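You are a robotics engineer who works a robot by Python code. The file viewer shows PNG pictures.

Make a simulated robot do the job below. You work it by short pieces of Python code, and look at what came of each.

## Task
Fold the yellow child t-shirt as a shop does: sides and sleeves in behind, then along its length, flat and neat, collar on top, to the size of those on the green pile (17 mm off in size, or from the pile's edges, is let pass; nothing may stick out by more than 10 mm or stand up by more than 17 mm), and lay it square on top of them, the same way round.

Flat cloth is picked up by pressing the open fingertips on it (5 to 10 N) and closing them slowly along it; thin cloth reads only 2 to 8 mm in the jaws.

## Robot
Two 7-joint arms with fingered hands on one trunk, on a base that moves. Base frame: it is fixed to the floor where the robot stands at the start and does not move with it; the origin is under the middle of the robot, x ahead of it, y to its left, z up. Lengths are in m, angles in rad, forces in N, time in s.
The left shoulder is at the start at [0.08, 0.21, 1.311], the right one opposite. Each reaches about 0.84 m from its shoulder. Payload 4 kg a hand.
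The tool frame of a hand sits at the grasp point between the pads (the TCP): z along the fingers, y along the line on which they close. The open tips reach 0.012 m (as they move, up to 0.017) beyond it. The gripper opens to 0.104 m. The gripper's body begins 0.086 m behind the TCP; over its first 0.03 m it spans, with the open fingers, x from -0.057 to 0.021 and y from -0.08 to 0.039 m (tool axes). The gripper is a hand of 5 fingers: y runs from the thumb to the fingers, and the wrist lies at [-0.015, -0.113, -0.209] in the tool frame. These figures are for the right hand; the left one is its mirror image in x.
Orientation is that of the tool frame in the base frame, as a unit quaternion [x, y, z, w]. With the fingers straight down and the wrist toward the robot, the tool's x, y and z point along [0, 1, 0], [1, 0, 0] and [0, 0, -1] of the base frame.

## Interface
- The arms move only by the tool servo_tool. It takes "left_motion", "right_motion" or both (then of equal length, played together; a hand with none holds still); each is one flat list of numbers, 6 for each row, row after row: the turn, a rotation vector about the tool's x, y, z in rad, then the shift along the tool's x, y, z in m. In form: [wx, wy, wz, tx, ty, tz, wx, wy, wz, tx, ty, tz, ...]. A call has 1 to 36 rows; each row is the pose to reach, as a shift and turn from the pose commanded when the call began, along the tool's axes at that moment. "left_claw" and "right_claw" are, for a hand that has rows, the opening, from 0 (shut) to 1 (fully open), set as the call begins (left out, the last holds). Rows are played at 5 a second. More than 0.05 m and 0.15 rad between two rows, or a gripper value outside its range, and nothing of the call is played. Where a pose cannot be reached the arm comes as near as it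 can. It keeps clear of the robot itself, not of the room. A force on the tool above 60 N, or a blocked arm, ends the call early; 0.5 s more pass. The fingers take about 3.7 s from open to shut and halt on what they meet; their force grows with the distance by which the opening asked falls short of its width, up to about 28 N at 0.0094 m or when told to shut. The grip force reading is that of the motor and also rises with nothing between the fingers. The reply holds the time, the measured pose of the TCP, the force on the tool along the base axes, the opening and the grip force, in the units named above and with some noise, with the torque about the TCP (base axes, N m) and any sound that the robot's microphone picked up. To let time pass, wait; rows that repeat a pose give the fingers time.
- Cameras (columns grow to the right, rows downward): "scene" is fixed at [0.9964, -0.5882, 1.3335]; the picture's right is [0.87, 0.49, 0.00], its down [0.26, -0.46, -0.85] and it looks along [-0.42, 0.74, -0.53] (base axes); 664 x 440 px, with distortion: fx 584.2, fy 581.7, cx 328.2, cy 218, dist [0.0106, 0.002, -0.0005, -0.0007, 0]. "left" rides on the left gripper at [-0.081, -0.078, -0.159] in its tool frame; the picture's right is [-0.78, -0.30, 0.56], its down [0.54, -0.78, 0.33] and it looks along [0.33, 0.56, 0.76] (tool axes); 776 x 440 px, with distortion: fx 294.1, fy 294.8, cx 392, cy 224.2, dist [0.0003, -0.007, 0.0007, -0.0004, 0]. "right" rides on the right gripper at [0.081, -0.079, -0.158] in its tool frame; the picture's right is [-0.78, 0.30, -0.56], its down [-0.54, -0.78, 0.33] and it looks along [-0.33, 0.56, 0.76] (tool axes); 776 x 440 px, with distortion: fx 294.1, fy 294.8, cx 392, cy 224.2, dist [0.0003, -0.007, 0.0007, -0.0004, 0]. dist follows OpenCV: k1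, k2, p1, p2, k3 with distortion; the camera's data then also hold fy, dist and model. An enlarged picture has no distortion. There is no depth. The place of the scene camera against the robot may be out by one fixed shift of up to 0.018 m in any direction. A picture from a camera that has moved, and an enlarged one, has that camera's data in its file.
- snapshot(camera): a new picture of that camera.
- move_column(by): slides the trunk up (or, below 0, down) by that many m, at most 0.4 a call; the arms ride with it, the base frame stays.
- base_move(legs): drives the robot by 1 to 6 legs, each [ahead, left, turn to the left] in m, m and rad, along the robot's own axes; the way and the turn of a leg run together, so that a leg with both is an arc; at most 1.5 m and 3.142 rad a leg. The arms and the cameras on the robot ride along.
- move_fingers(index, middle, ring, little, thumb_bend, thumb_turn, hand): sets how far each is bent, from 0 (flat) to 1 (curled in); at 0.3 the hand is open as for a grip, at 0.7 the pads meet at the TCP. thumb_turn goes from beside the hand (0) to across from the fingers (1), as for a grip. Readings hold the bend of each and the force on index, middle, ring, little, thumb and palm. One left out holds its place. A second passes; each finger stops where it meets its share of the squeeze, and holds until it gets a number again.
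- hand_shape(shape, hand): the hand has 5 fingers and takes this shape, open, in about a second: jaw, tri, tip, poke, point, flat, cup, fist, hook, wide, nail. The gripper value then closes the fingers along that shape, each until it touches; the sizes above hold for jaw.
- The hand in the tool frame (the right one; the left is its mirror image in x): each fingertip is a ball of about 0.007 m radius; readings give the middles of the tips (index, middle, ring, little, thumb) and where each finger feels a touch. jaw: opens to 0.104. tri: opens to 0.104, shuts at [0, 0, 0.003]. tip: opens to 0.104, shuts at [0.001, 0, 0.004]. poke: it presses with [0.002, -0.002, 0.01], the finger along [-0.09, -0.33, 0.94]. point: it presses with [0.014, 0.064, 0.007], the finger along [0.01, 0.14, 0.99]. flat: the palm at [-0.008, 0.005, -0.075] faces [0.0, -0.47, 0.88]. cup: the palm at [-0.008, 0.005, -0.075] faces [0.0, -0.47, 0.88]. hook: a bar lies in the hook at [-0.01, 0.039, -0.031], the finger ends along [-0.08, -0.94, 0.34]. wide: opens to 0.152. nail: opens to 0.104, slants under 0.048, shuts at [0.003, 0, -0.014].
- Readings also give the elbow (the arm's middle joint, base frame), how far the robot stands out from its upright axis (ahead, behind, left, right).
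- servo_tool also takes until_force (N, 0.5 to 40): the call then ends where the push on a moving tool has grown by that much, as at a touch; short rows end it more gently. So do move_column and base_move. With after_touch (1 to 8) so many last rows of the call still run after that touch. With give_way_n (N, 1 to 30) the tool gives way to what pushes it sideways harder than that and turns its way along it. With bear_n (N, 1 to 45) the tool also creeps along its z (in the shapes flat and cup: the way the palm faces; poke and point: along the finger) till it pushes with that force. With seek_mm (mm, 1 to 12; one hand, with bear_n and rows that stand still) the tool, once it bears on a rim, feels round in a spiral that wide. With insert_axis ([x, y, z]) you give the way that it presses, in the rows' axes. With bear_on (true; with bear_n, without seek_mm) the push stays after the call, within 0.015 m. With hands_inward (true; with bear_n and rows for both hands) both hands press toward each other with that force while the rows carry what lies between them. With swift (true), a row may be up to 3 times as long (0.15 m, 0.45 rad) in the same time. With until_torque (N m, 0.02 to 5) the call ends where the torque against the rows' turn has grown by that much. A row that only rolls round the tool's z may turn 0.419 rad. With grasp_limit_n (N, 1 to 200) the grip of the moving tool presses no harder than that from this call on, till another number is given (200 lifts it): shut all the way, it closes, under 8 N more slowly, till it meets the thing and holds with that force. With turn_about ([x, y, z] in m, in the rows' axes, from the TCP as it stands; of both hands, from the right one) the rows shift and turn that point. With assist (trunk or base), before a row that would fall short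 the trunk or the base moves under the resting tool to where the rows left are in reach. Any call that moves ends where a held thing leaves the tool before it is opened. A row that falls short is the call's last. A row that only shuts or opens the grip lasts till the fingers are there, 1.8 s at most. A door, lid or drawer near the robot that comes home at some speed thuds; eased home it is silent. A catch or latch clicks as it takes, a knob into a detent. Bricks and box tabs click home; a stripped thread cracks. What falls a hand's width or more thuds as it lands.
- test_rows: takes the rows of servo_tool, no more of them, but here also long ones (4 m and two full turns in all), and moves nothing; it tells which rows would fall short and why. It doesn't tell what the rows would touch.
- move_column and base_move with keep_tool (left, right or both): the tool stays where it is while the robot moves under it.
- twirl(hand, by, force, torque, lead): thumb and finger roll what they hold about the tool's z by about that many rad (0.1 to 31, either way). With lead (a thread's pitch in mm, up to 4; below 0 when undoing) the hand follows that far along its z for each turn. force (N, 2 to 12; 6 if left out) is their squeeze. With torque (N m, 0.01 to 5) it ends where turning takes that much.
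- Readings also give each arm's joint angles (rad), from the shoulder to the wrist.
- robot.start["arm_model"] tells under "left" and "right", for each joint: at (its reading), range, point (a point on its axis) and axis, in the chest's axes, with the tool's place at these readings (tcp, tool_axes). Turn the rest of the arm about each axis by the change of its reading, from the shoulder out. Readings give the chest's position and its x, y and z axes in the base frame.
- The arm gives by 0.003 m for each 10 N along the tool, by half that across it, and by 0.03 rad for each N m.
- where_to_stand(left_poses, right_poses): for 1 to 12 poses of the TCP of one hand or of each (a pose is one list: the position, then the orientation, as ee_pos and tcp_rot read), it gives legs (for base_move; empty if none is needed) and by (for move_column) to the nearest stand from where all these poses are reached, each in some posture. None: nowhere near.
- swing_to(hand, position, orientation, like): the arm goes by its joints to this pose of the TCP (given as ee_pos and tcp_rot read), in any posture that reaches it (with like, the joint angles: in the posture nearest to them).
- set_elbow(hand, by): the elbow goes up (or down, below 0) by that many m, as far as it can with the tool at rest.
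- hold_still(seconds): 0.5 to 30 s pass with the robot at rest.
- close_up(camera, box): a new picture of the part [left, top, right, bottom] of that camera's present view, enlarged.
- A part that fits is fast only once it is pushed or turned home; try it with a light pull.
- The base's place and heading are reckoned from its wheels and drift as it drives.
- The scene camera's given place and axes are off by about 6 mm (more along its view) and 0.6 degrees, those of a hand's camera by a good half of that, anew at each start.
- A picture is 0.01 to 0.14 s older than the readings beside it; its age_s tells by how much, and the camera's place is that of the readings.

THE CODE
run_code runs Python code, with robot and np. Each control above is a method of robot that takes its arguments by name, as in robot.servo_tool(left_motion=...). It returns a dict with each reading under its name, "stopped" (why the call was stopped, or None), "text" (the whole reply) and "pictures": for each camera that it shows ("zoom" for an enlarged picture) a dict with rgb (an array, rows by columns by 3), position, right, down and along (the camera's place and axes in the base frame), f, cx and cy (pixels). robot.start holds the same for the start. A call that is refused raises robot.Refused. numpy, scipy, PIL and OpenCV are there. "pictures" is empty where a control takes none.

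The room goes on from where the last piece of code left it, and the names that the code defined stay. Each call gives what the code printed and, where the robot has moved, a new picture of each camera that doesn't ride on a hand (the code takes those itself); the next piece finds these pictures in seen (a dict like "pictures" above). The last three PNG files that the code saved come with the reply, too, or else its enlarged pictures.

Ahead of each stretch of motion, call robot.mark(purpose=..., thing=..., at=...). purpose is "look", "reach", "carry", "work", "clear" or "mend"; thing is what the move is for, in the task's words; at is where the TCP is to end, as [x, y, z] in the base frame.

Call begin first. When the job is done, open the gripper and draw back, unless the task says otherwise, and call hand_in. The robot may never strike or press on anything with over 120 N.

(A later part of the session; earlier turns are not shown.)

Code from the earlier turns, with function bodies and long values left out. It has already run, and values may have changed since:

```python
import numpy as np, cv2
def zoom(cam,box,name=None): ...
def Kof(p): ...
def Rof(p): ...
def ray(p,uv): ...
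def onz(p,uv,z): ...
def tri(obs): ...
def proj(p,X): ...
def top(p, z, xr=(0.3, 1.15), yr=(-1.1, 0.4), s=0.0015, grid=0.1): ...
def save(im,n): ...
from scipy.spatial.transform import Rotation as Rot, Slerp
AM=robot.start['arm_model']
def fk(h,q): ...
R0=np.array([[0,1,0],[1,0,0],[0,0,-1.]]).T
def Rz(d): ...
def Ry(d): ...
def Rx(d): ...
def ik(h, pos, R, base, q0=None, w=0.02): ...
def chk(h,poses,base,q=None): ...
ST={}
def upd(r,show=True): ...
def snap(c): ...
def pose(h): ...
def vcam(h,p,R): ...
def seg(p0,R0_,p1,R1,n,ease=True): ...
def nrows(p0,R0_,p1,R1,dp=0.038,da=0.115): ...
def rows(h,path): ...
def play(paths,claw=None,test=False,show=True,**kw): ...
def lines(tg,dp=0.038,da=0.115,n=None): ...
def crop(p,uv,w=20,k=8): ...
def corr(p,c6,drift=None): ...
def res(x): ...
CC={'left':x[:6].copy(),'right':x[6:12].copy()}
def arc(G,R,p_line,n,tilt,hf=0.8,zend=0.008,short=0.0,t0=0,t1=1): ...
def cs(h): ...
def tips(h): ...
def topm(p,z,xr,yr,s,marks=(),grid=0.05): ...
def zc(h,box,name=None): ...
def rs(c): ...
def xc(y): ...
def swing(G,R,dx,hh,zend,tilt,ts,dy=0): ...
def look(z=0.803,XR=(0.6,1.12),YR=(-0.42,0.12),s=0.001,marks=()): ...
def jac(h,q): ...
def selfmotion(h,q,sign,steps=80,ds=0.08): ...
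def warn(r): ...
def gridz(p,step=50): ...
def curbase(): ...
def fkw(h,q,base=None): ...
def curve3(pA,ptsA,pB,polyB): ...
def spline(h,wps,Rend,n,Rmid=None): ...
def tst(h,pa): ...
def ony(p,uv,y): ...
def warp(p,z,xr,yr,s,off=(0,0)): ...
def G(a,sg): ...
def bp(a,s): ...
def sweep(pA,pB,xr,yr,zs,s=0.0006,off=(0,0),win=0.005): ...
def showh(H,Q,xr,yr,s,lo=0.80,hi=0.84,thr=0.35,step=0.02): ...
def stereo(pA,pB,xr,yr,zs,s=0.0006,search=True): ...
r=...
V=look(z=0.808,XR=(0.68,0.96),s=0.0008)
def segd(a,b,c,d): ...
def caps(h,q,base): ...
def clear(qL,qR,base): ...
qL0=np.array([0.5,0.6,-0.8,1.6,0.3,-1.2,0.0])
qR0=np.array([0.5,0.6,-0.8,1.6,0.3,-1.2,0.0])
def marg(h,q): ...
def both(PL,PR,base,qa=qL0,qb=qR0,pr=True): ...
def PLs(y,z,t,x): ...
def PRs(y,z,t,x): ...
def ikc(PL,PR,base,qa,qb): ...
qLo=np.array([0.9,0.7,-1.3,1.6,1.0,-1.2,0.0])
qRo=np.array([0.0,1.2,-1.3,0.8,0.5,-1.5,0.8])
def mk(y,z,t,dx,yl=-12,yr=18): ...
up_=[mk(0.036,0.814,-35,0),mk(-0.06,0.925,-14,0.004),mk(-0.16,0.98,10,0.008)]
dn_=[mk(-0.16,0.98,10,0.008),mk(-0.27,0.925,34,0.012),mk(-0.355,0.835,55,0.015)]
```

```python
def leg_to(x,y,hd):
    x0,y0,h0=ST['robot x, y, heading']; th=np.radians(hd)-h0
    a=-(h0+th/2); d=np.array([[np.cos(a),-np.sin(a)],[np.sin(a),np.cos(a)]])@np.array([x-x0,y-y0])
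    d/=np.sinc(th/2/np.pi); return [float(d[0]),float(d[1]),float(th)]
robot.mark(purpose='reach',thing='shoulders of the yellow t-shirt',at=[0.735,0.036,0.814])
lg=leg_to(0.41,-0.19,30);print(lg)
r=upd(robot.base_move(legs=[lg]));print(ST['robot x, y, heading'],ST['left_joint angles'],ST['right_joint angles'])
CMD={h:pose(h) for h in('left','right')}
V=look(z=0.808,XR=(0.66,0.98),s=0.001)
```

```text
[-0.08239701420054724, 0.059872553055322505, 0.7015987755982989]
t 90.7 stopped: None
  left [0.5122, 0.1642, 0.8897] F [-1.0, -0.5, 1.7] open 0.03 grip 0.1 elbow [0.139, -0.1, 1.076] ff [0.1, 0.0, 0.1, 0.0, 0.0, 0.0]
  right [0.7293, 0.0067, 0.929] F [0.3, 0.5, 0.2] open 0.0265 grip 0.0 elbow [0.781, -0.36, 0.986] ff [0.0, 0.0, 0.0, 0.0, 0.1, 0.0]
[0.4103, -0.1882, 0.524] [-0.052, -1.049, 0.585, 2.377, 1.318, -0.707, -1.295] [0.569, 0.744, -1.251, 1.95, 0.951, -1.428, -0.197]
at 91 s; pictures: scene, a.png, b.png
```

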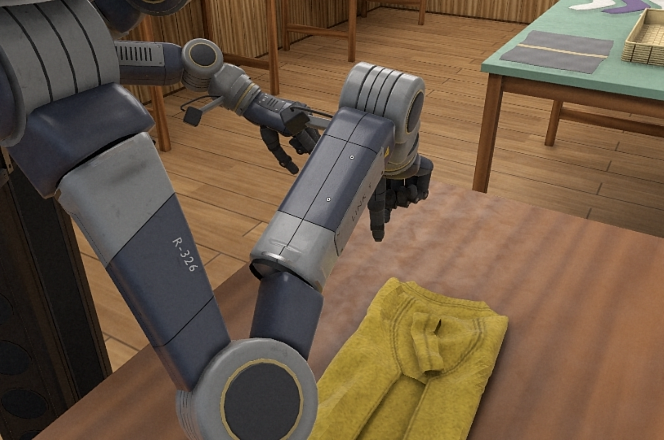

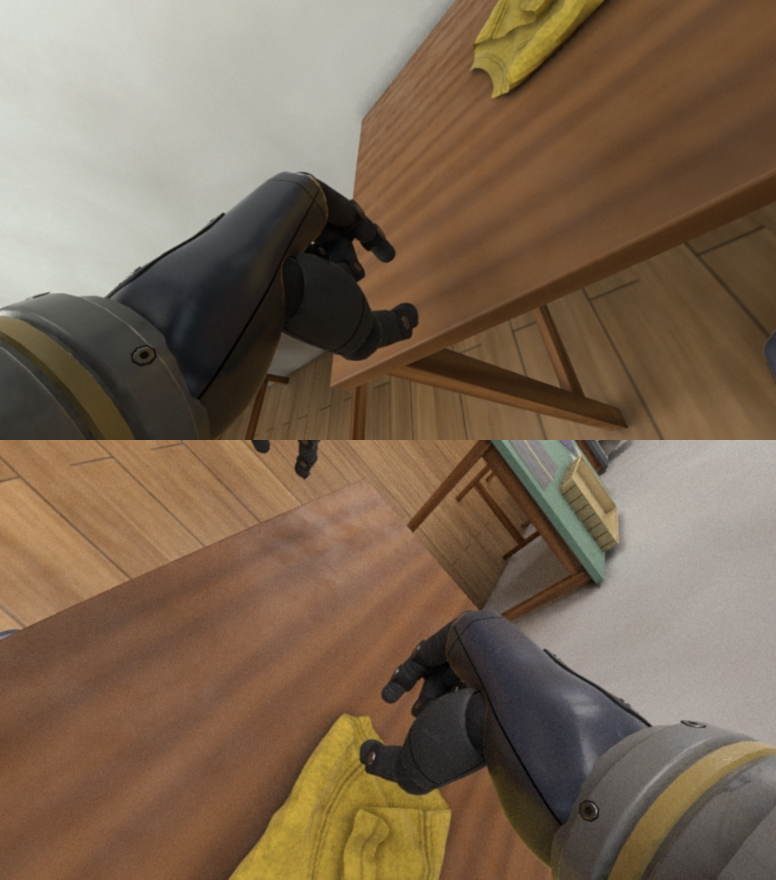

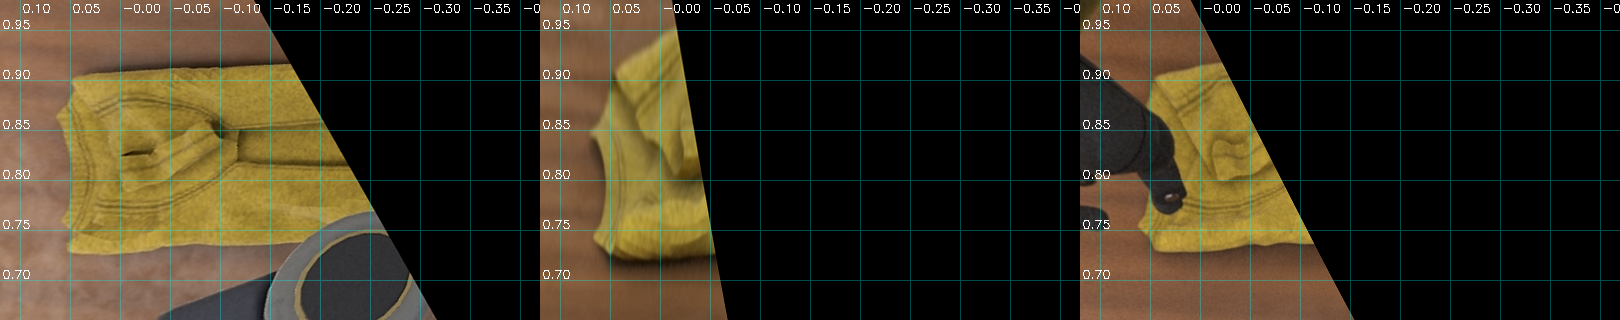

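```python
RL=Rx(-38)@Rz(-15)@R0; RR=Rx(-40)@Rz(13)@R0
GL=np.array([0.737,0.036,0.816]); GR=np.array([0.897,0.031,0.814])
hv=np.array([0,0.012,0.035])
n=14
pa={'right':seg(*CMD['right'],GR+hv,RR,n),'left':seg(*CMD['left'],GL+hv,RL,n)}
print(nrows(*CMD['right'],GR+hv,RR),nrows(*CMD['left'],GL+hv,RL))
def tb(pa): return robot.test_rows(**{h+'_motion':rows(h,p) for h,p in pa.items()})['text']
def lift(Gp,Rs,ts,dy=-0.385,dx=0.014,hh=0.165,ze=0.02,th=92):
    out=[]
    for t in ts:
        # rounded triangle
        up=hh*(np.sin(np.pi*t)*0.6+0.4*(1-abs(2*t-1)))
        u=0.65*t+0.35*(1-np.cos(np.pi*t))/2
        out.append((Gp+np.array([dx*u,dy*u,up+ze*u]),Rx(th*t)@Rs))
    return out
full={h:pa[h]+[(G_,R_)]+lift(G_,R_,np.linspace(0,0.5,11)[1:]) for h,G_,R_ in(('left',GL,RL),('right',GR,RR))}
print(tb(full))
```

```text
15 9
every row is in reach
left fingertips at the last pose, as now bent (base frame): [[0.765, -0.162, 0.987], [0.741, -0.154, 1.04], [0.743, -0.139, 1.049], [0.744, -0.129, 1.058], [0.72, -0.15, 0.989]]
right fingertips at the last pose, as now bent (base frame): [[0.923, -0.157, 0.986], [0.901, -0.177, 1.035], [0.901, -0.194, 1.042], [0.902, -0.205, 1.047], [0.88, -0.167, 0.986]]
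at 91 s; pictures: scene
```

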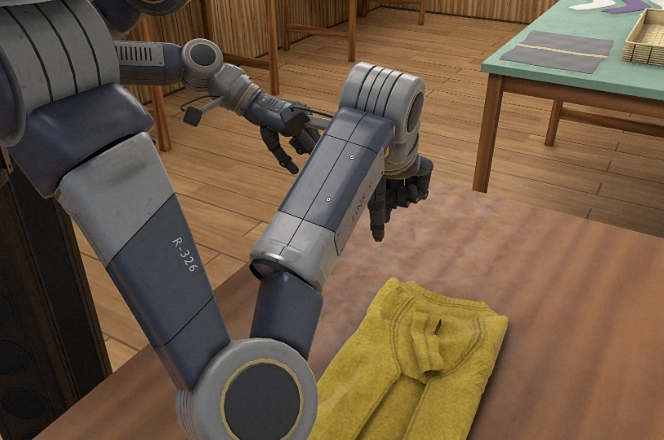

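```python
pa={'right':seg(*CMD['right'],GR+hv,RR,15),'left':seg(*CMD['left'],GL+hv,RL,15)}
r=play(pa,claw={'left':0.27,'right':0.25});warn(r);print(ST['left_joint angles'],ST['right_joint angles'])
a=zc('left',[280,150,560,420]);b=zc('right',[230,150,510,420]);sz=corr(zoom('scene',[350,250,540,380]),CC['scene'])
save(np.vstack([gridz(a),gridz(b)]),'a.png');save(gridz(sz),'c.png')
save(np.hstack([topm(p,0.808,(0.69,0.94),(-0.05,0.09),0.0004,grid=0.02) for p in(a,b,sz)]),'b.png')
print(tips('left')[[0,4]],tips('right')[[0,4]])
```

```text
t 94.5 stopped: None
  left [0.7361, 0.0486, 0.8516] F [-2.0, -2.0, -0.9] open 0.0261 grip 0.2 elbow [0.406, 0.023, 0.912] ff [0.0, 0.0, 0.1, 0.1, 0.1, 0.1]
  right [0.8964, 0.0435, 0.8499] F [1.0, 0.7, -0.3] open 0.0254 grip 0.1 elbow [0.773, -0.154, 1.06] ff [0.0, 0.0, 0.0, 0.1, 0.1, 0.0]
   right off target [-0.0006  0.0005  0.0009] 0.005
   left off target [-0.0009  0.0006  0.0006] 0.006
[]
[-0.44, 0.162, 0.595, 1.635, 0.913, -1.62, -0.595] [-0.298, 1.072, -1.136, 0.723, 0.22, -1.84, 0.955]
[[0.7565 0.0419 0.8517]
 [0.7156 0.0517 0.8458]] [[0.9155 0.0444 0.8441]
 [0.8757 0.0376 0.8511]]
at 95 s; pictures: scene, a.png, c.png, b.png
```

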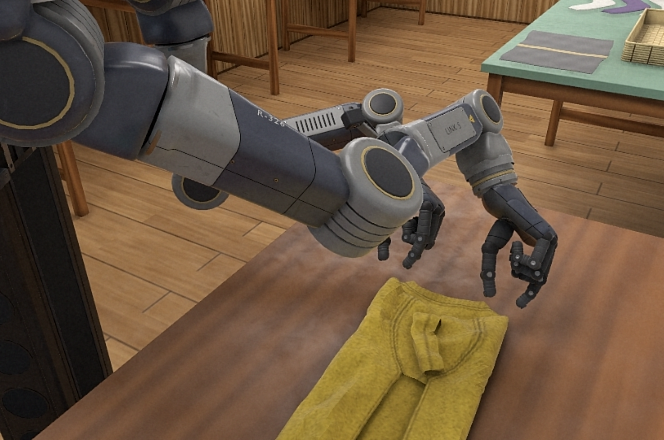

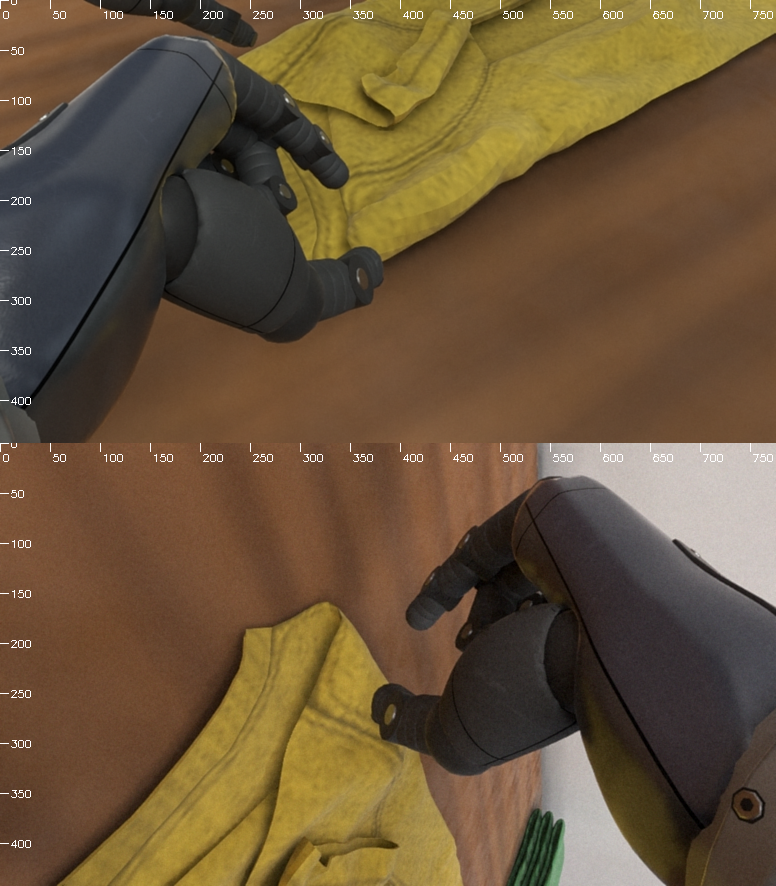

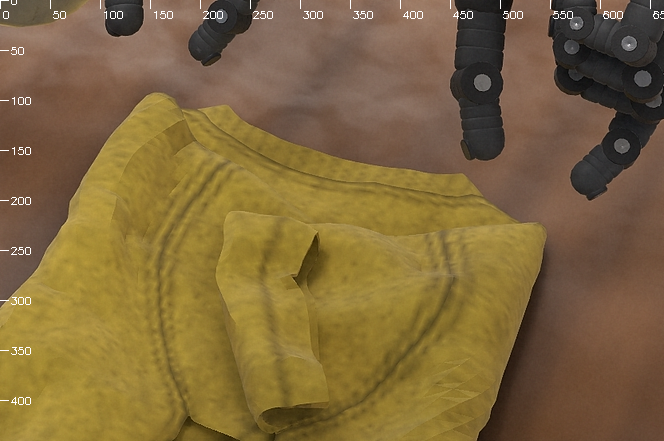

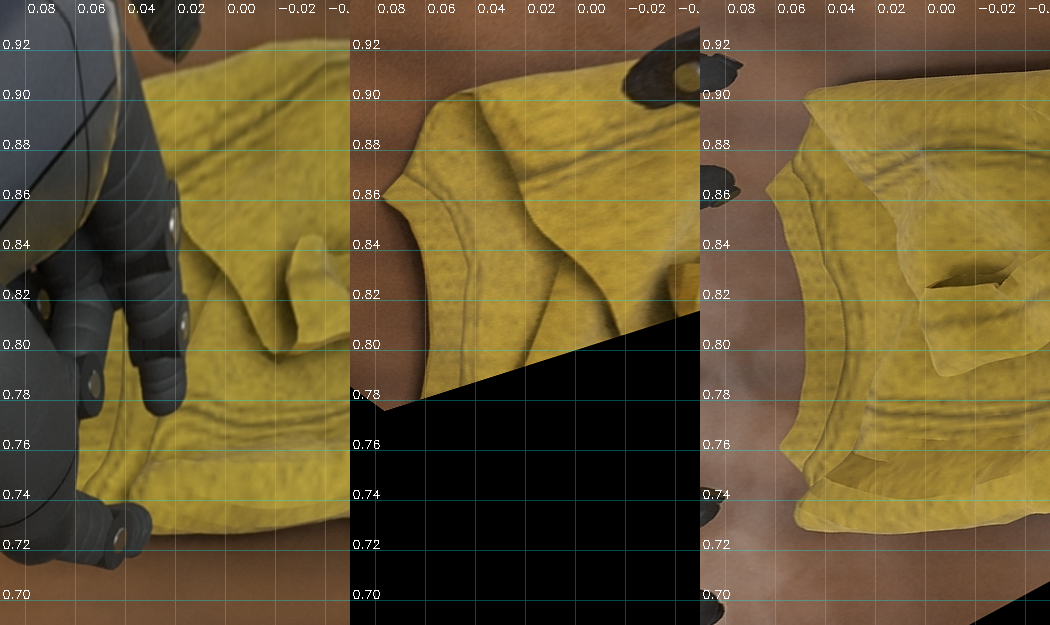

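```python
GL=np.array([0.737,0.034,0.8158]); GR=np.array([0.8985,0.030,0.8148])
robot.mark(purpose='reach',thing='shoulders of the yellow t-shirt',at=list(GL))
r=play({'left':seg(*CMD['left'],GL,RL,4),'right':seg(*CMD['right'],GR,RR,4)});warn(r)
print(tips('left')[[0,4]],tips('right')[[0,4]])
a=zc('left',[320,220,500,370]);b=zc('right',[290,210,470,370]);sz=corr(zoom('scene',[350,250,540,380]),CC['scene'])
save(np.vstack([a['rgb'],b['rgb']]),'a.png');save(sz['rgb'],'c.png')
```

```text
t 95.8 stopped: None
  left [0.7369, 0.0337, 0.8162] F [-4.0, -1.5, 2.5] open 0.0261 grip 0.0 elbow [0.388, 0.022, 0.911] ff [0.0, 0.0, 0.0, 0.0, 2.7, 0.0]
  right [0.8979, 0.0296, 0.815] F [0.7, 1.6, 2.9] open 0.0254 grip 0.0 elbow [0.769, -0.165, 1.044] ff [1.3, 0.1, 0.1, 0.1, 0.0, 0.0]
   left off target [-0.0001 -0.0003  0.0004] 0.004
   right off target [-0.0006 -0.0004  0.0002] 0.009
[]
[[0.7573 0.027  0.8162]
 [0.7156 0.0345 0.8111]] [[0.917  0.0303 0.8091]
 [0.8771 0.0239 0.8163]]
at 96 s; pictures: scene, a.png, c.png
```

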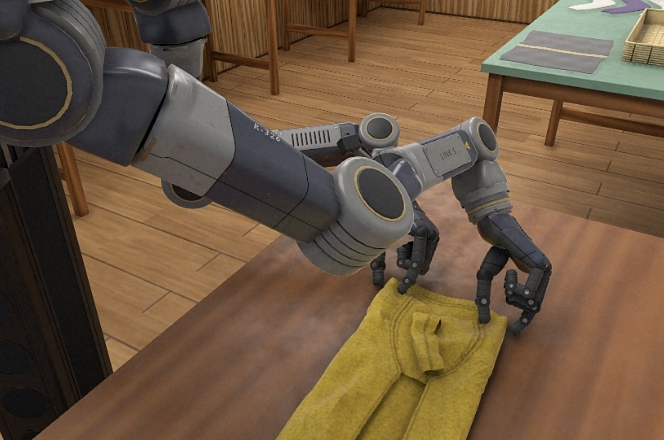

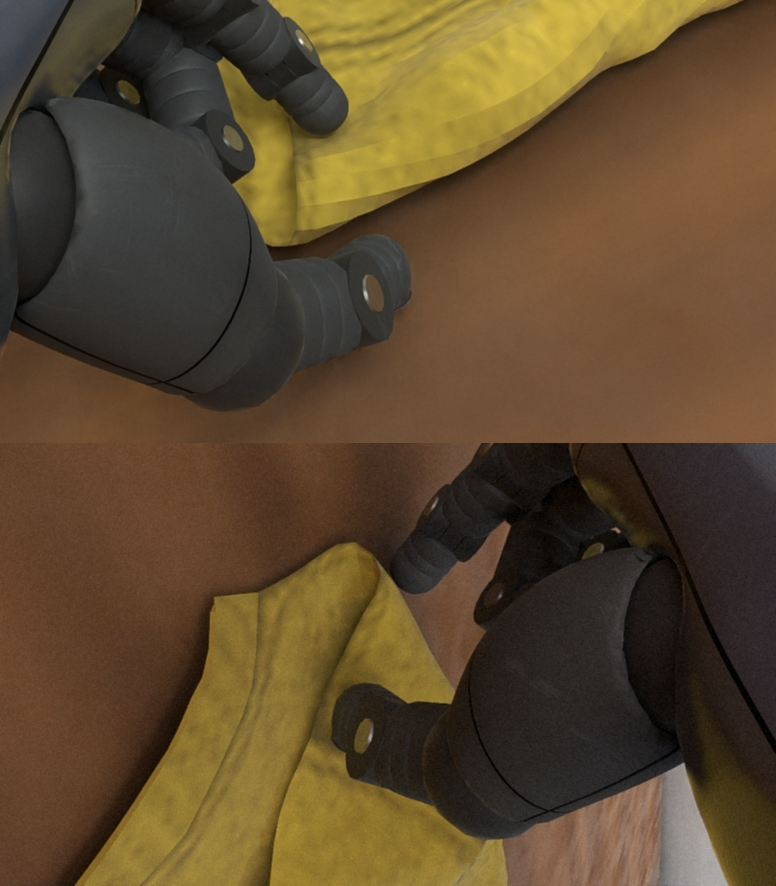

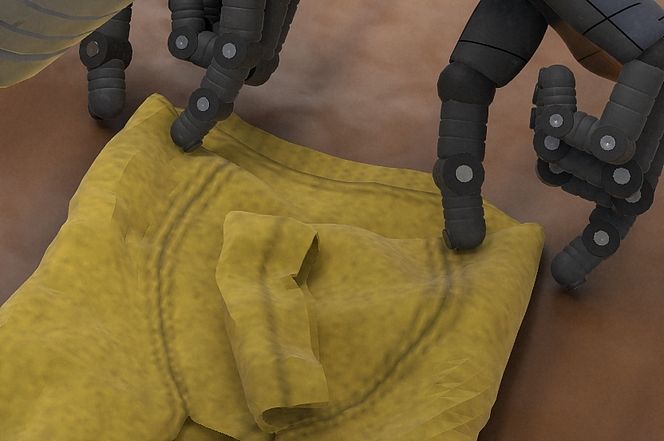

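```python
robot.mark(purpose='work',thing='pinch the shoulders of the yellow t-shirt',at=[0.733,0.034,0.815])
pL,RLm=CMD['left'];pR,RRm=CMD['right']
fr=[0.2,0.4,0.6,0.8,1,1,1]
pa={'left':[(pL+np.array([-0.004,0,-0.0012])*f,RLm) for f in fr],'right':[(pR+np.array([0.005,0,-0.0015])*f,RRm) for f in fr]}
r=play(pa,claw={'left':0.008,'right':0.008},grasp_limit_n=8.5);warn(r)
print(tips('left')[[0,4]],tips('right')[[0,4]])
a=zc('left',[320,220,500,370]);b=zc('right',[290,210,470,370]);sz=corr(zoom('scene',[350,250,540,380]),CC['scene'])
save(np.vstack([a['rgb'],b['rgb']]),'a.png');save(sz['rgb'],'c.png')
```

```text
t 97.7 stopped: None
  left [0.7329, 0.0337, 0.8141] F [-1.7, -3.1, 1.9] open 0.0 grip 6.5 elbow [0.384, 0.022, 0.911] ff [0.0, 0.1, 0.0, 0.0, 1.5, 0.0]
  right [0.9033, 0.03, 0.8143] F [0.1, 0.7, 1.9] open 0.0 grip 8.3 elbow [0.77, -0.165, 1.045] ff [2.5, 0.0, 0.0, 0.0, 0.0, 0.0]
   left off target [ 0.      0.     -0.0009] 0.003
   right off target [0.0004 0.0004 0.0008] 0.0
[]
[[0.7362 0.0275 0.8137]
 [0.7241 0.0314 0.811 ]] [[0.903  0.0322 0.8091]
 [0.891  0.0241 0.8135]]
at 98 s; pictures: scene, a.png, c.png
```

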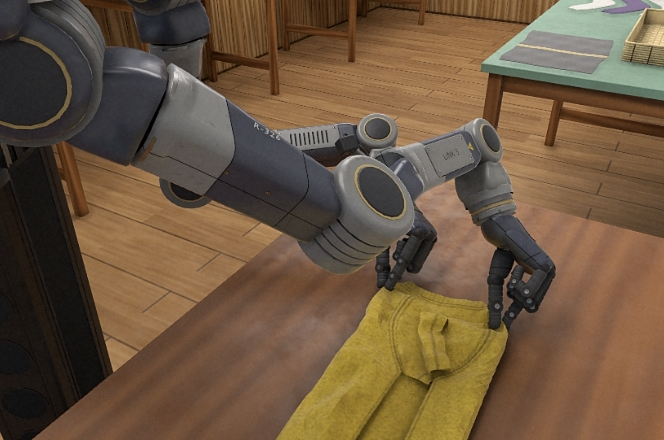

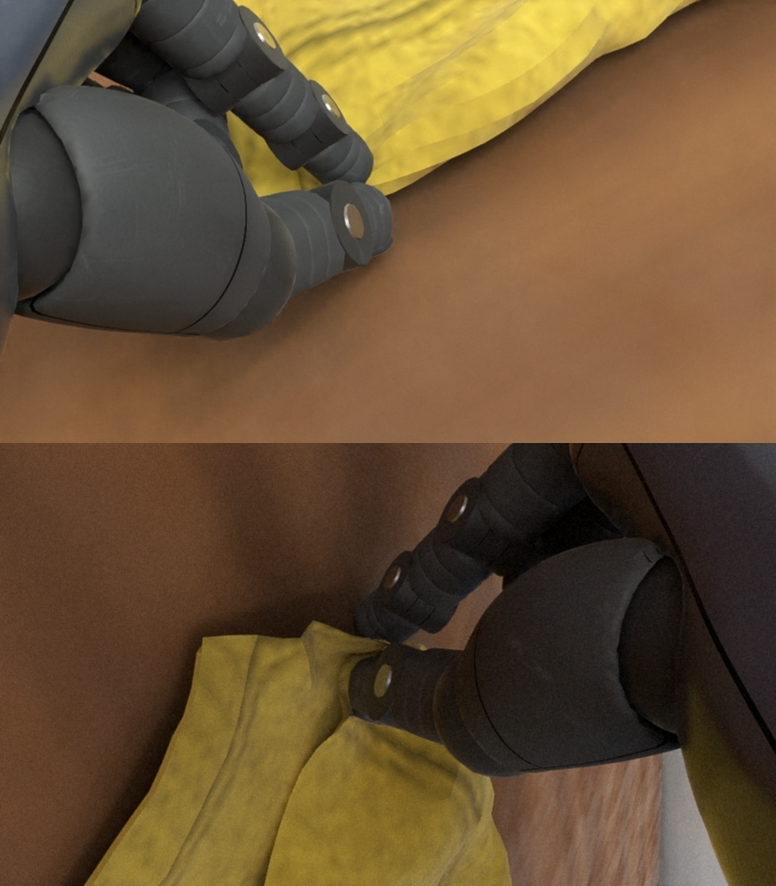

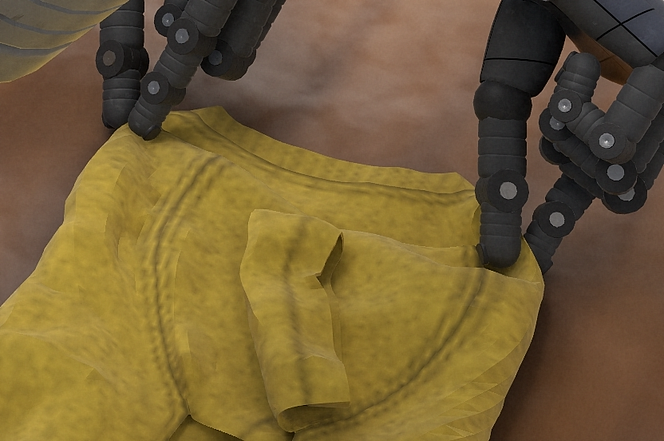

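```python
a=zc('left',[370,255,440,315]);sz=corr(zoom('scene',[355,255,420,305]),CC['scene'])
save(a['rgb'],'a.png');save(sz['rgb'],'c.png')
```

```text
at 98 s; pictures: a.png, c.png
```

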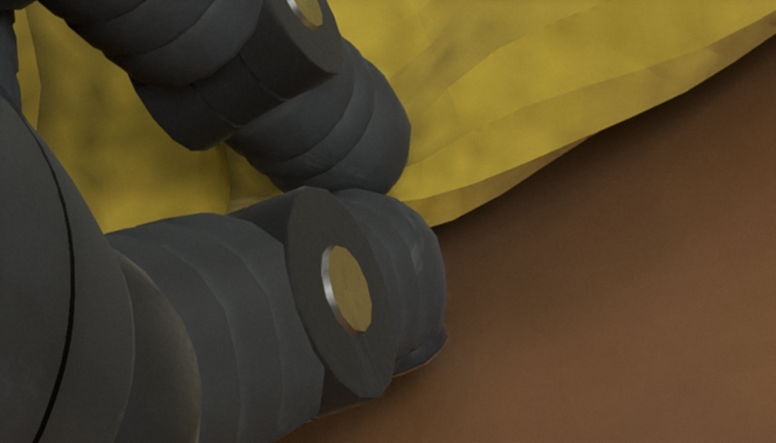

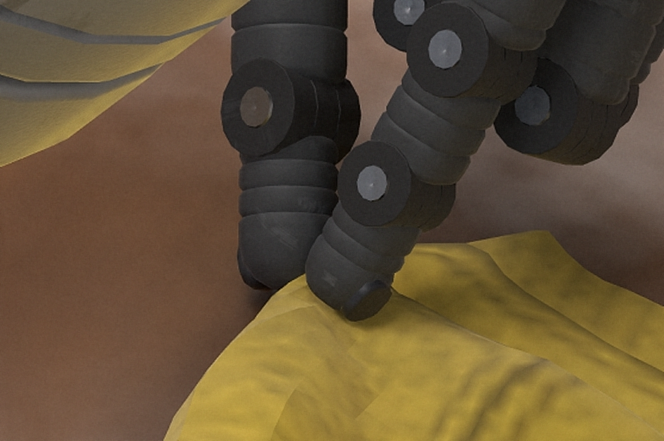

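```python
robot.mark(purpose='mend',thing='near shoulder of the yellow t-shirt',at=[0.741,0.029,0.812])
RL2=Rx(-38)@Rz(-4)@R0
pL,RLm=CMD['left']
pa=seg(pL,RLm,[0.737,0.034,0.828],RL2,3,ease=False)+[(np.array(p),RL2) for p in[(0.7405,0.032,0.828),(0.7415,0.030,0.821),(0.7415,0.029,0.814),(0.7415,0.029,0.8122),(0.7415,0.029,0.8122),(0.7415,0.029,0.8122)]]
print(tst('left',pa))
r=play({'left':pa},claw={'left':0.28});warn(r)
print([l for l in r['text'].split('\n') if 'mean' in l]);print(tips('left')[[0,4]])
a=zc('left',[320,220,500,370]);sz=corr(zoom('scene',[350,250,450,325]),CC['scene'])
save(a['rgb'],'a.png');save(sz['rgb'],'c.png')
```

```text
every row is in reach
t 100.6 stopped: None
  left [0.7418, 0.0289, 0.8127] F [-3.4, -3.3, 2.1] open 0.023 grip 2.0 elbow [0.375, 0.022, 0.911] ff [0.1, 0.0, 0.0, 0.0, 0.4, 0.1]
  right [0.9031, 0.0296, 0.8142] F [1.1, 0.8, 1.9] open 0.0 grip 8.2 elbow [0.77, -0.165, 1.045] ff [2.8, 0.0, 0.0, 0.0, 0.1, 0.0]
   left off target [ 0.0003 -0.0001  0.0005] 0.003
[]
['left_mean force: [-3.01, -3.27, 1.89]', 'right_mean force: [0.96, 0.73, 2.02]']
[[0.7564 0.0259 0.812 ]
 [0.7256 0.0288 0.8111]]
at 101 s; pictures: scene, a.png, c.png
```

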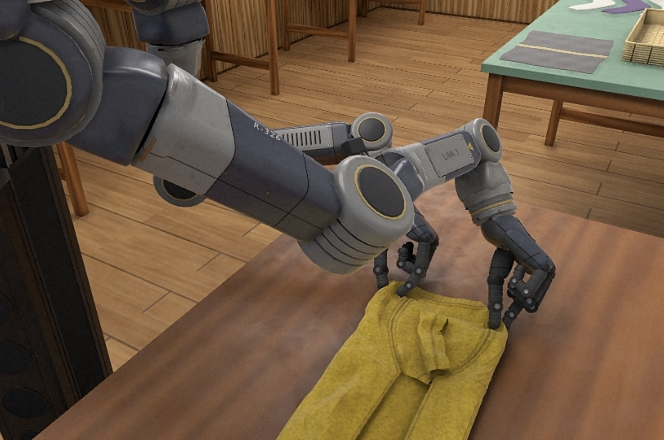

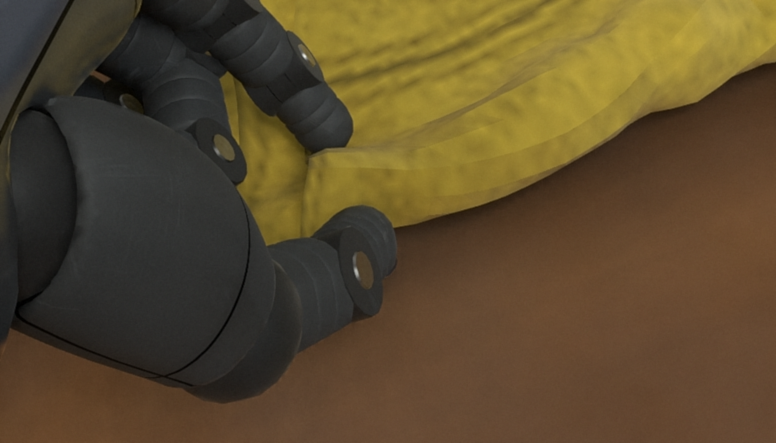

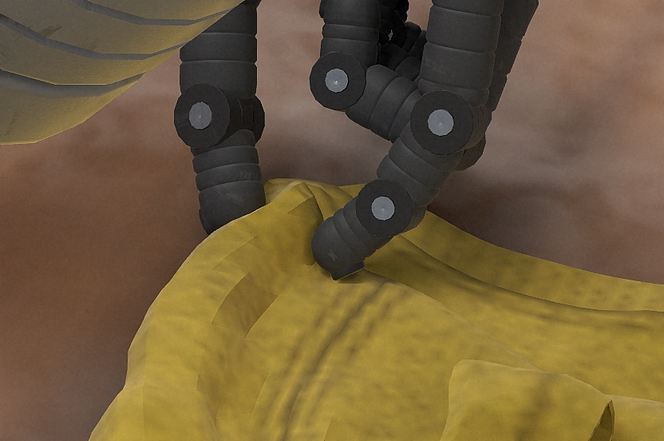

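```python
pL,RLm=CMD['left']
pa={'left':[(pL+np.array([0.002,0,-0.001])*f,RLm) for f in [0.4,0.8,1,1,1,1]]}
r=play(pa,claw={'left':0.008},grasp_limit_n=8.5);warn(r)
print(tips('left')[[0,4]])
a=zc('left',[370,245,450,315]);sz=corr(zoom('scene',[355,255,430,310]),CC['scene'])
save(a['rgb'],'a.png');save(sz['rgb'],'c.png')
```

```text
t 102.3 stopped: None
  left [0.7438, 0.0293, 0.8121] F [-2.5, -3.8, 1.0] open 0.0113 grip 8.6 elbow [0.377, 0.022, 0.911] ff [0.1, 0.0, 0.0, 0.0, 0.0, 0.0]
  right [0.9031, 0.0296, 0.8142] F [0.8, 0.8, 2.0] open 0.0 grip 8.5 elbow [0.77, -0.165, 1.045] ff [2.9, 0.1, 0.0, 0.0, 0.0, 0.0]
   left off target [0.     0.0004 0.0004] 0.0
[]
[[0.7522 0.0249 0.8109]
 [0.7353 0.0278 0.8119]]
at 102 s; pictures: scene, a.png, c.png
```

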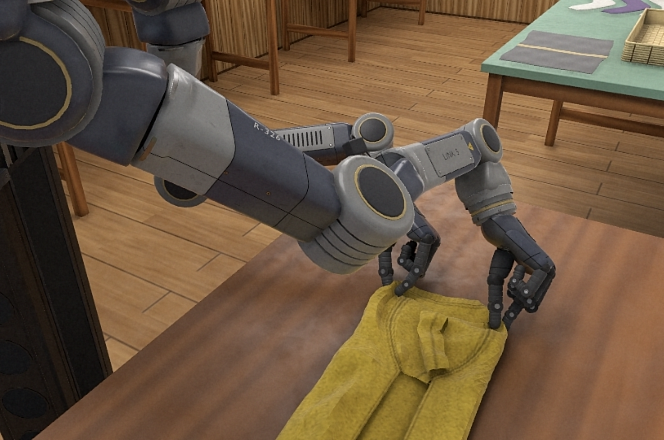

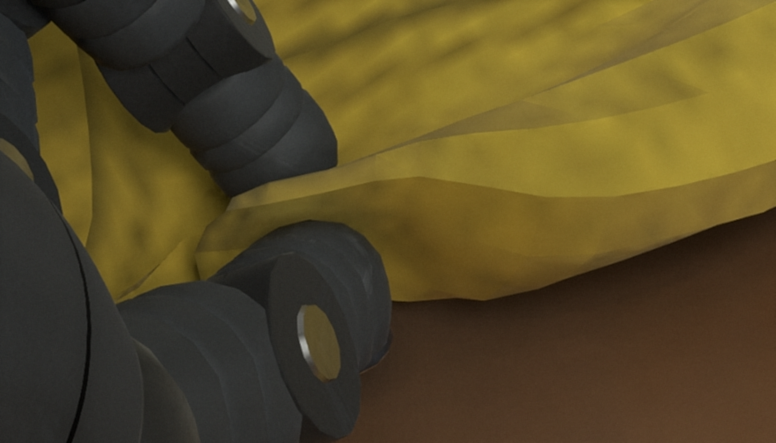

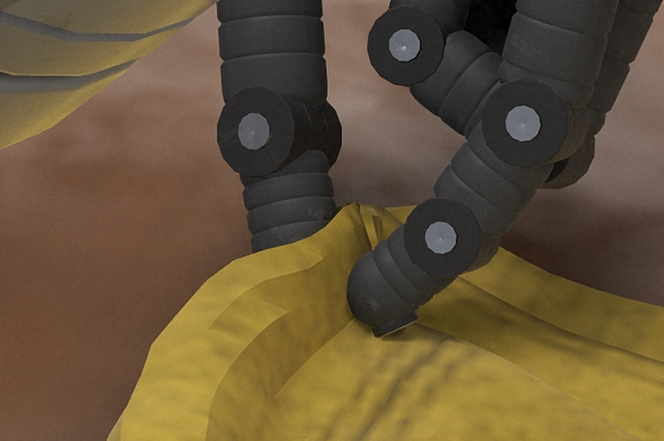

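```python
G3L,R3L=CMD['left'];G3R,R3R=CMD['right']
def lp(h,ts):
    Gp,Rs=(G3L,R3L) if h=='left' else (G3R,R3R)
    out=lift(Gp,Rs,ts,dy=-0.378,dx=0.013,hh=0.165,ze=0.022,th=92)
    if h=='left': out=[(p,Rot.from_rotvec(R[:,2]*np.radians(10)*min(1,t/0.4)).as_matrix()@R) for (p,R),t in zip(out,ts)]
    return out
pa={h:lp(h,np.linspace(0,0.5,13)[1:]) for h in('left','right')}
print(tb(pa).split('\n')[0]); print(np.round(pa['left'][-1][1][:,1],2),np.round(pa['right'][-1][1][:,1],2))
robot.mark(purpose='work',thing='fold the yellow t-shirt along its length',at=list(pa['left'][-1][0]))
r=play({h:pa[h][:3] for h in pa});warn(r)
a=zc('left',[300,180,560,400]);b=zc('right',[250,180,510,400]);sz=corr(zoom('scene',[330,220,560,400]),CC['scene'])
save(np.vstack([a['rgb'],b['rgb']]),'a.png');save(sz['rgb'],'c.png')
```

```text
every row is in reach
[ 0.97 -0.24 -0.03] [0.98 0.22 0.02]
t 103.4 stopped: None
  left [0.7447, -0.0075, 0.8683] F [-2.6, -1.4, -0.9] open 0.009 grip 4.1 elbow [0.376, 0.024, 0.911] ff [0.0, 0.0, 0.0, 0.1, 0.0, 0.0]
  right [0.9048, -0.0079, 0.8694] F [0.4, 1.4, -1.4] open 0.0 grip 4.4 elbow [0.803, -0.242, 1.027] ff [0.0, 0.1, 0.1, 0.0, 0.1, 0.0]
   left off target [-0.0003 -0.0011 -0.0003] 0.005
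   right off target [ 0.0003 -0.0022 -0.0014] 0.006
[]
at 105 s; pictures: scene, a.png, c.png
```

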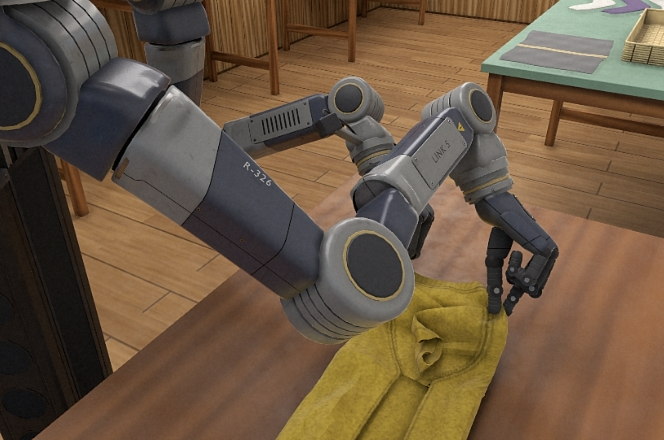

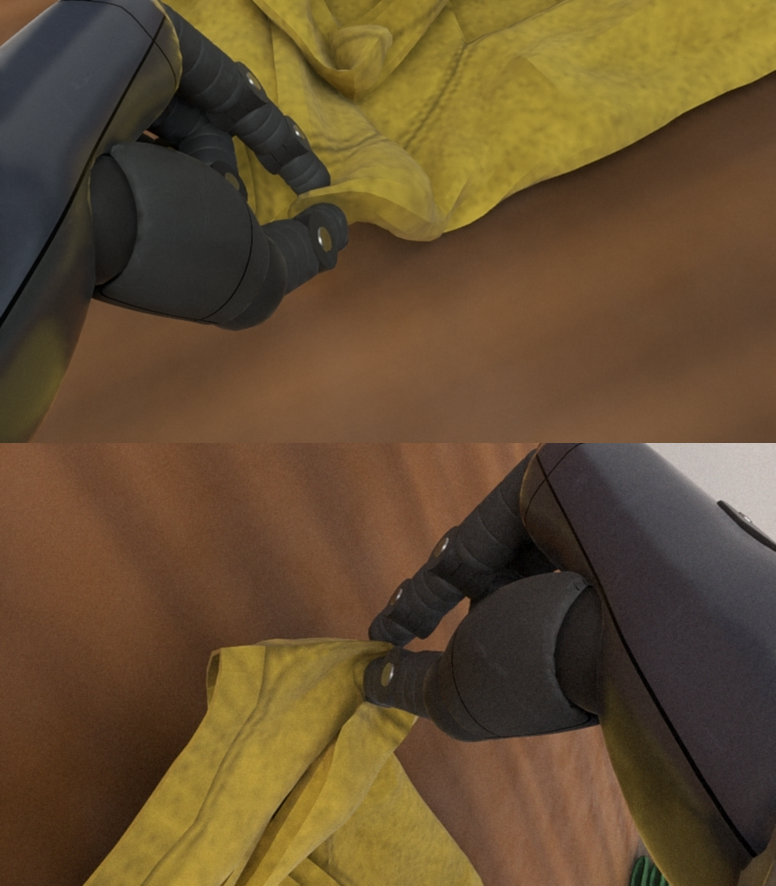

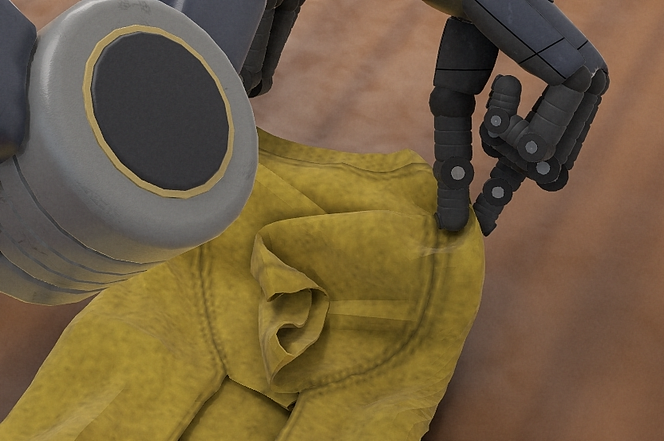

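```python
pa={h:lp(h,np.linspace(0,0.5,13)[4:]) for h in('left','right')}
r=play(pa);warn(r);print(ST['left_joint angles'],ST['right_joint angles'])
V=look(z=0.808,XR=(0.66,0.98),s=0.001)
```

```text
t 107.5 stopped: None
  left [0.7501, -0.1602, 0.9877] F [-1.0, 0.3, 3.1] open 0.009 grip 3.9 elbow [0.505, -0.046, 0.953] ff [0.0, 0.0, 0.0, 0.0, 0.1, 0.0]
  right [0.909, -0.1576, 0.9911] F [-0.7, 1.1, -0.4] open 0.0 grip 3.6 elbow [0.747, -0.412, 0.972] ff [0.0, 0.0, 0.0, 0.0, 0.0, 0.1]
   left off target [-0.0002 -0.0005 -0.0004] 0.002
   right off target [-0.0008  0.0014  0.0008] 0.007
[]
[-1.066, 0.602, -0.056, 1.876, -0.288, -1.909, 0.129] [0.89, 0.686, -1.007, 2.171, 0.347, -1.855, 0.757]
at 110 s; pictures: scene, a.png, b.png
```

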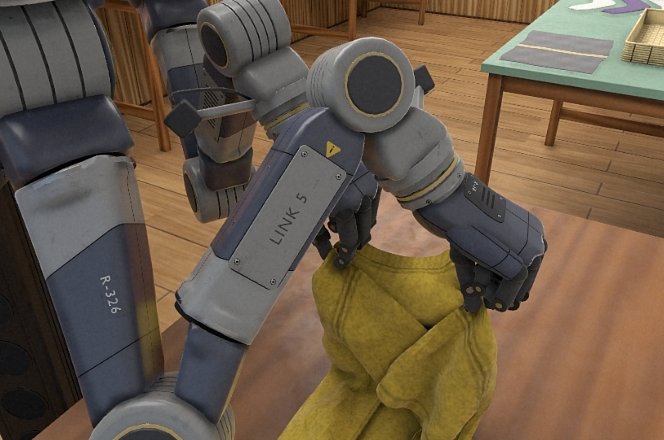

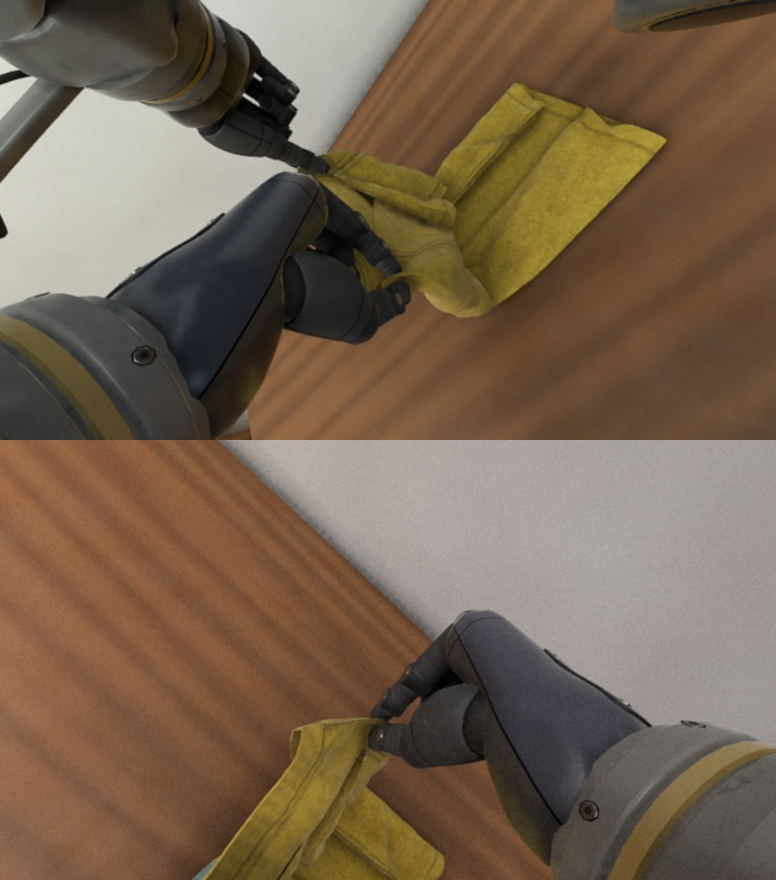

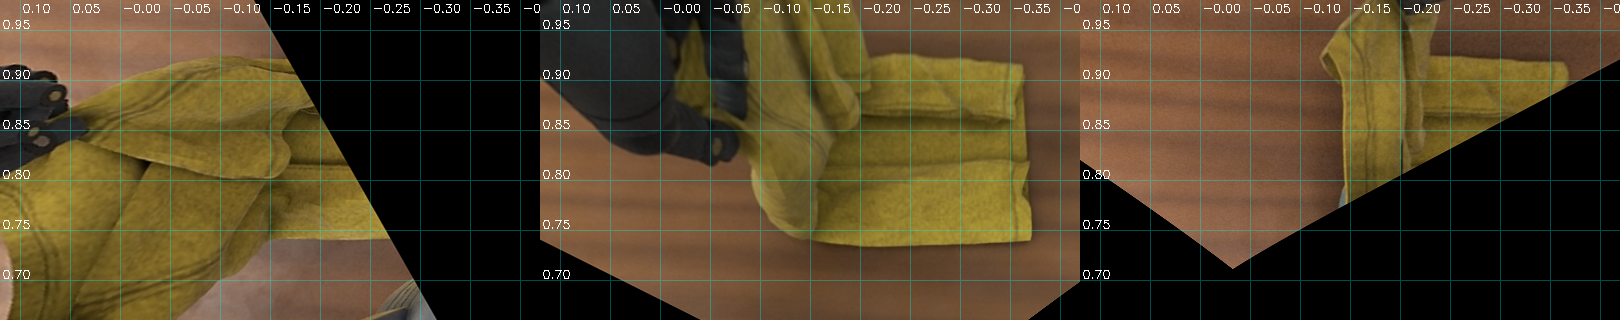

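```python
lg=leg_to(0.42,-0.53,30);print(lg)
r=upd(robot.base_move(legs=[lg],keep_tool='both'));print(ST['robot x, y, heading'],ST['left_joint angles'],ST['right_joint angles']);warn(r)
CMD={h:pose(h) for h in('left','right')}
pa={h:lp(h,np.linspace(0.5,1,13)[1:]) for h in('left','right')}
print(tb(pa))
V=look(z=0.808,XR=(0.66,0.98),s=0.001)
```

```text
[-0.16243673944079756, -0.30101150683872846, -0.00040122440170120566]
t 121.0 stopped: None
  left [0.7492, -0.1606, 0.9873] F [-1.2, -1.2, 2.1] open 0.009 grip 4.0 elbow [0.534, -0.281, 0.953] ff [0.1, 0.0, 0.0, 0.0, 0.0, 0.0]
  right [0.9077, -0.1576, 0.9909] F [1.5, -1.1, -0.9] open 0.0 grip 3.6 elbow [0.808, -0.502, 1.088] ff [0.1, 0.1, 0.0, 0.0, 0.1, 0.1]
[0.4228, -0.5346, 0.527] [-0.272, 0.6, 0.377, 1.946, 0.187, -2.005, -0.792] [-0.215, 1.19, -0.902, 1.058, 0.253, -1.602, 1.243]
[]
every row is in reach
left fingertips at the last pose, as now bent (base frame): [[0.766, -0.348, 0.83], [0.756, -0.388, 0.874], [0.759, -0.385, 0.892], [0.76, -0.382, 0.905], [0.749, -0.347, 0.834]]
right fingertips at the last pose, as now bent (base frame): [[0.92, -0.343, 0.837], [0.917, -0.398, 0.863], [0.918, -0.413, 0.854], [0.92, -0.425, 0.848], [0.907, -0.348, 0.829]]
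at 121 s; pictures: scene, a.png, b.png
```

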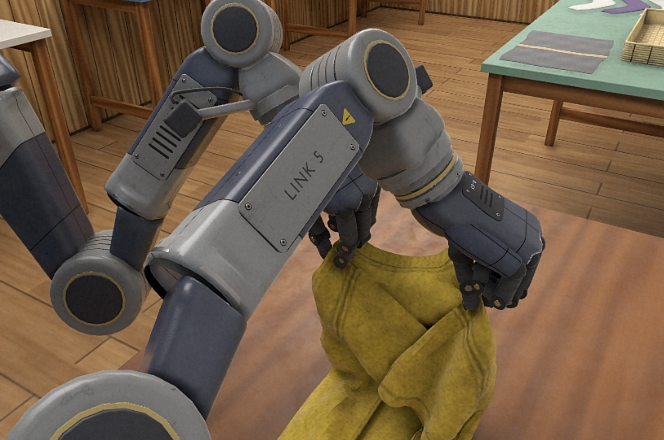

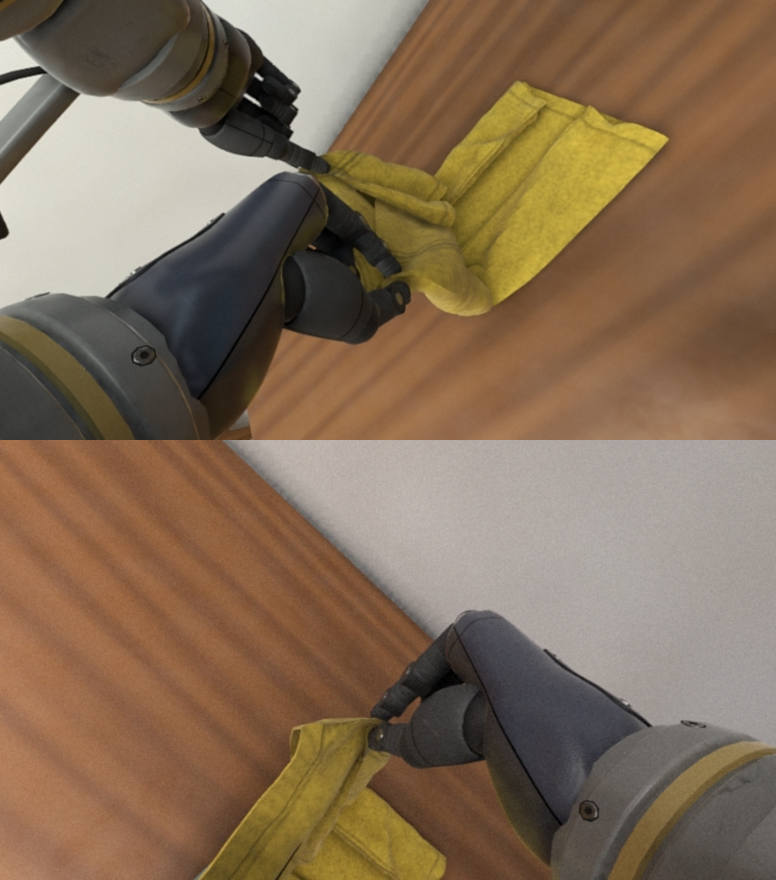

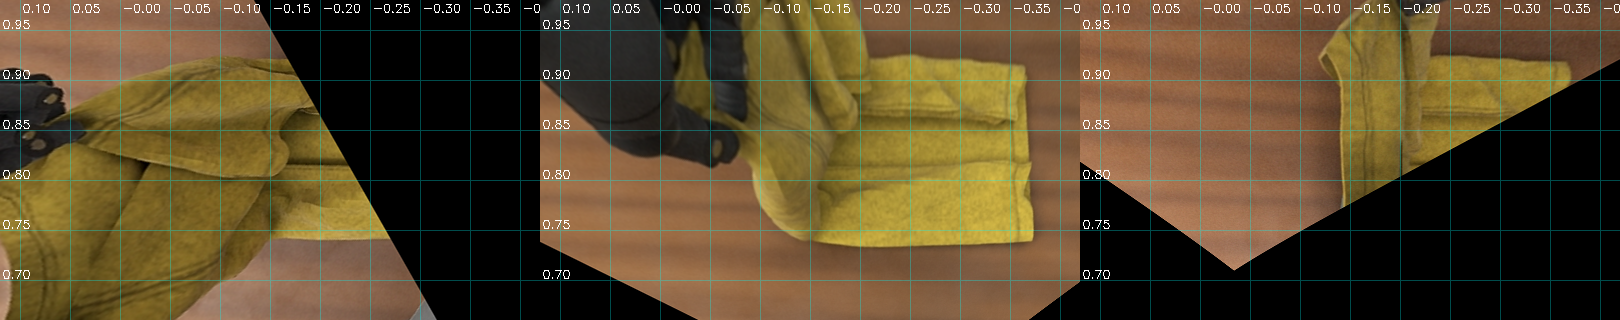

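```python
ts=np.linspace(0.5,1,14)[1:]
pa={}
for h,ex in(('left',np.array([-0.003,0.002,0])),('right',np.array([0,0.004,0]))):
    pa[h]=[(p+ex*(t-0.5)*2,Rx(9*(t-0.5)*2)@R) for (p,R),t in zip(lp(h,ts),ts)]
t=tb(pa);print(t)
if t.startswith('every'):
    robot.mark(purpose='work',thing='fold the yellow t-shirt along its length',at=list(pa['left'][-1][0]))
    r=play(pa);warn(r);print(ST['left_joint angles'],ST['right_joint angles'])
    V=look(z=0.815,XR=(0.66,0.98),s=0.001)
```

```text
every row is in reach
left fingertips at the last pose, as now bent (base frame): [[0.763, -0.346, 0.83], [0.753, -0.392, 0.867], [0.756, -0.391, 0.886], [0.757, -0.39, 0.899], [0.746, -0.345, 0.835]]
right fingertips at the last pose, as now bent (base frame): [[0.92, -0.339, 0.838], [0.917, -0.397, 0.855], [0.918, -0.411, 0.844], [0.92, -0.422, 0.836], [0.907, -0.343, 0.829]]
t 124.5 stopped: None
  left [0.754, -0.3475, 0.8348] F [1.1, 6.1, 2.4] open 0.009 grip 3.6 elbow [0.422, -0.323, 0.913] ff [0.0, 0.0, 0.0, 0.0, 0.0, 0.1]
  right [0.9174, -0.3451, 0.8361] F [-1.9, 0.9, 2.1] open 0.0 grip 3.5 elbow [0.533, -0.666, 0.917] ff [0.1, 0.1, 0.0, 0.0, 0.1, 0.0]
   left off target [ 0.0002 -0.0008  0.0007] 0.006
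   right off target [ 0.0011 -0.0011 -0.0002] 0.005
[]
[-0.925, 0.192, -0.309, 1.503, -1.002, -1.6, 0.003] [0.906, -0.161, -0.784, 1.571, 1.103, -0.52, -0.225]
at 126 s; pictures: scene, a.png, b.png
```

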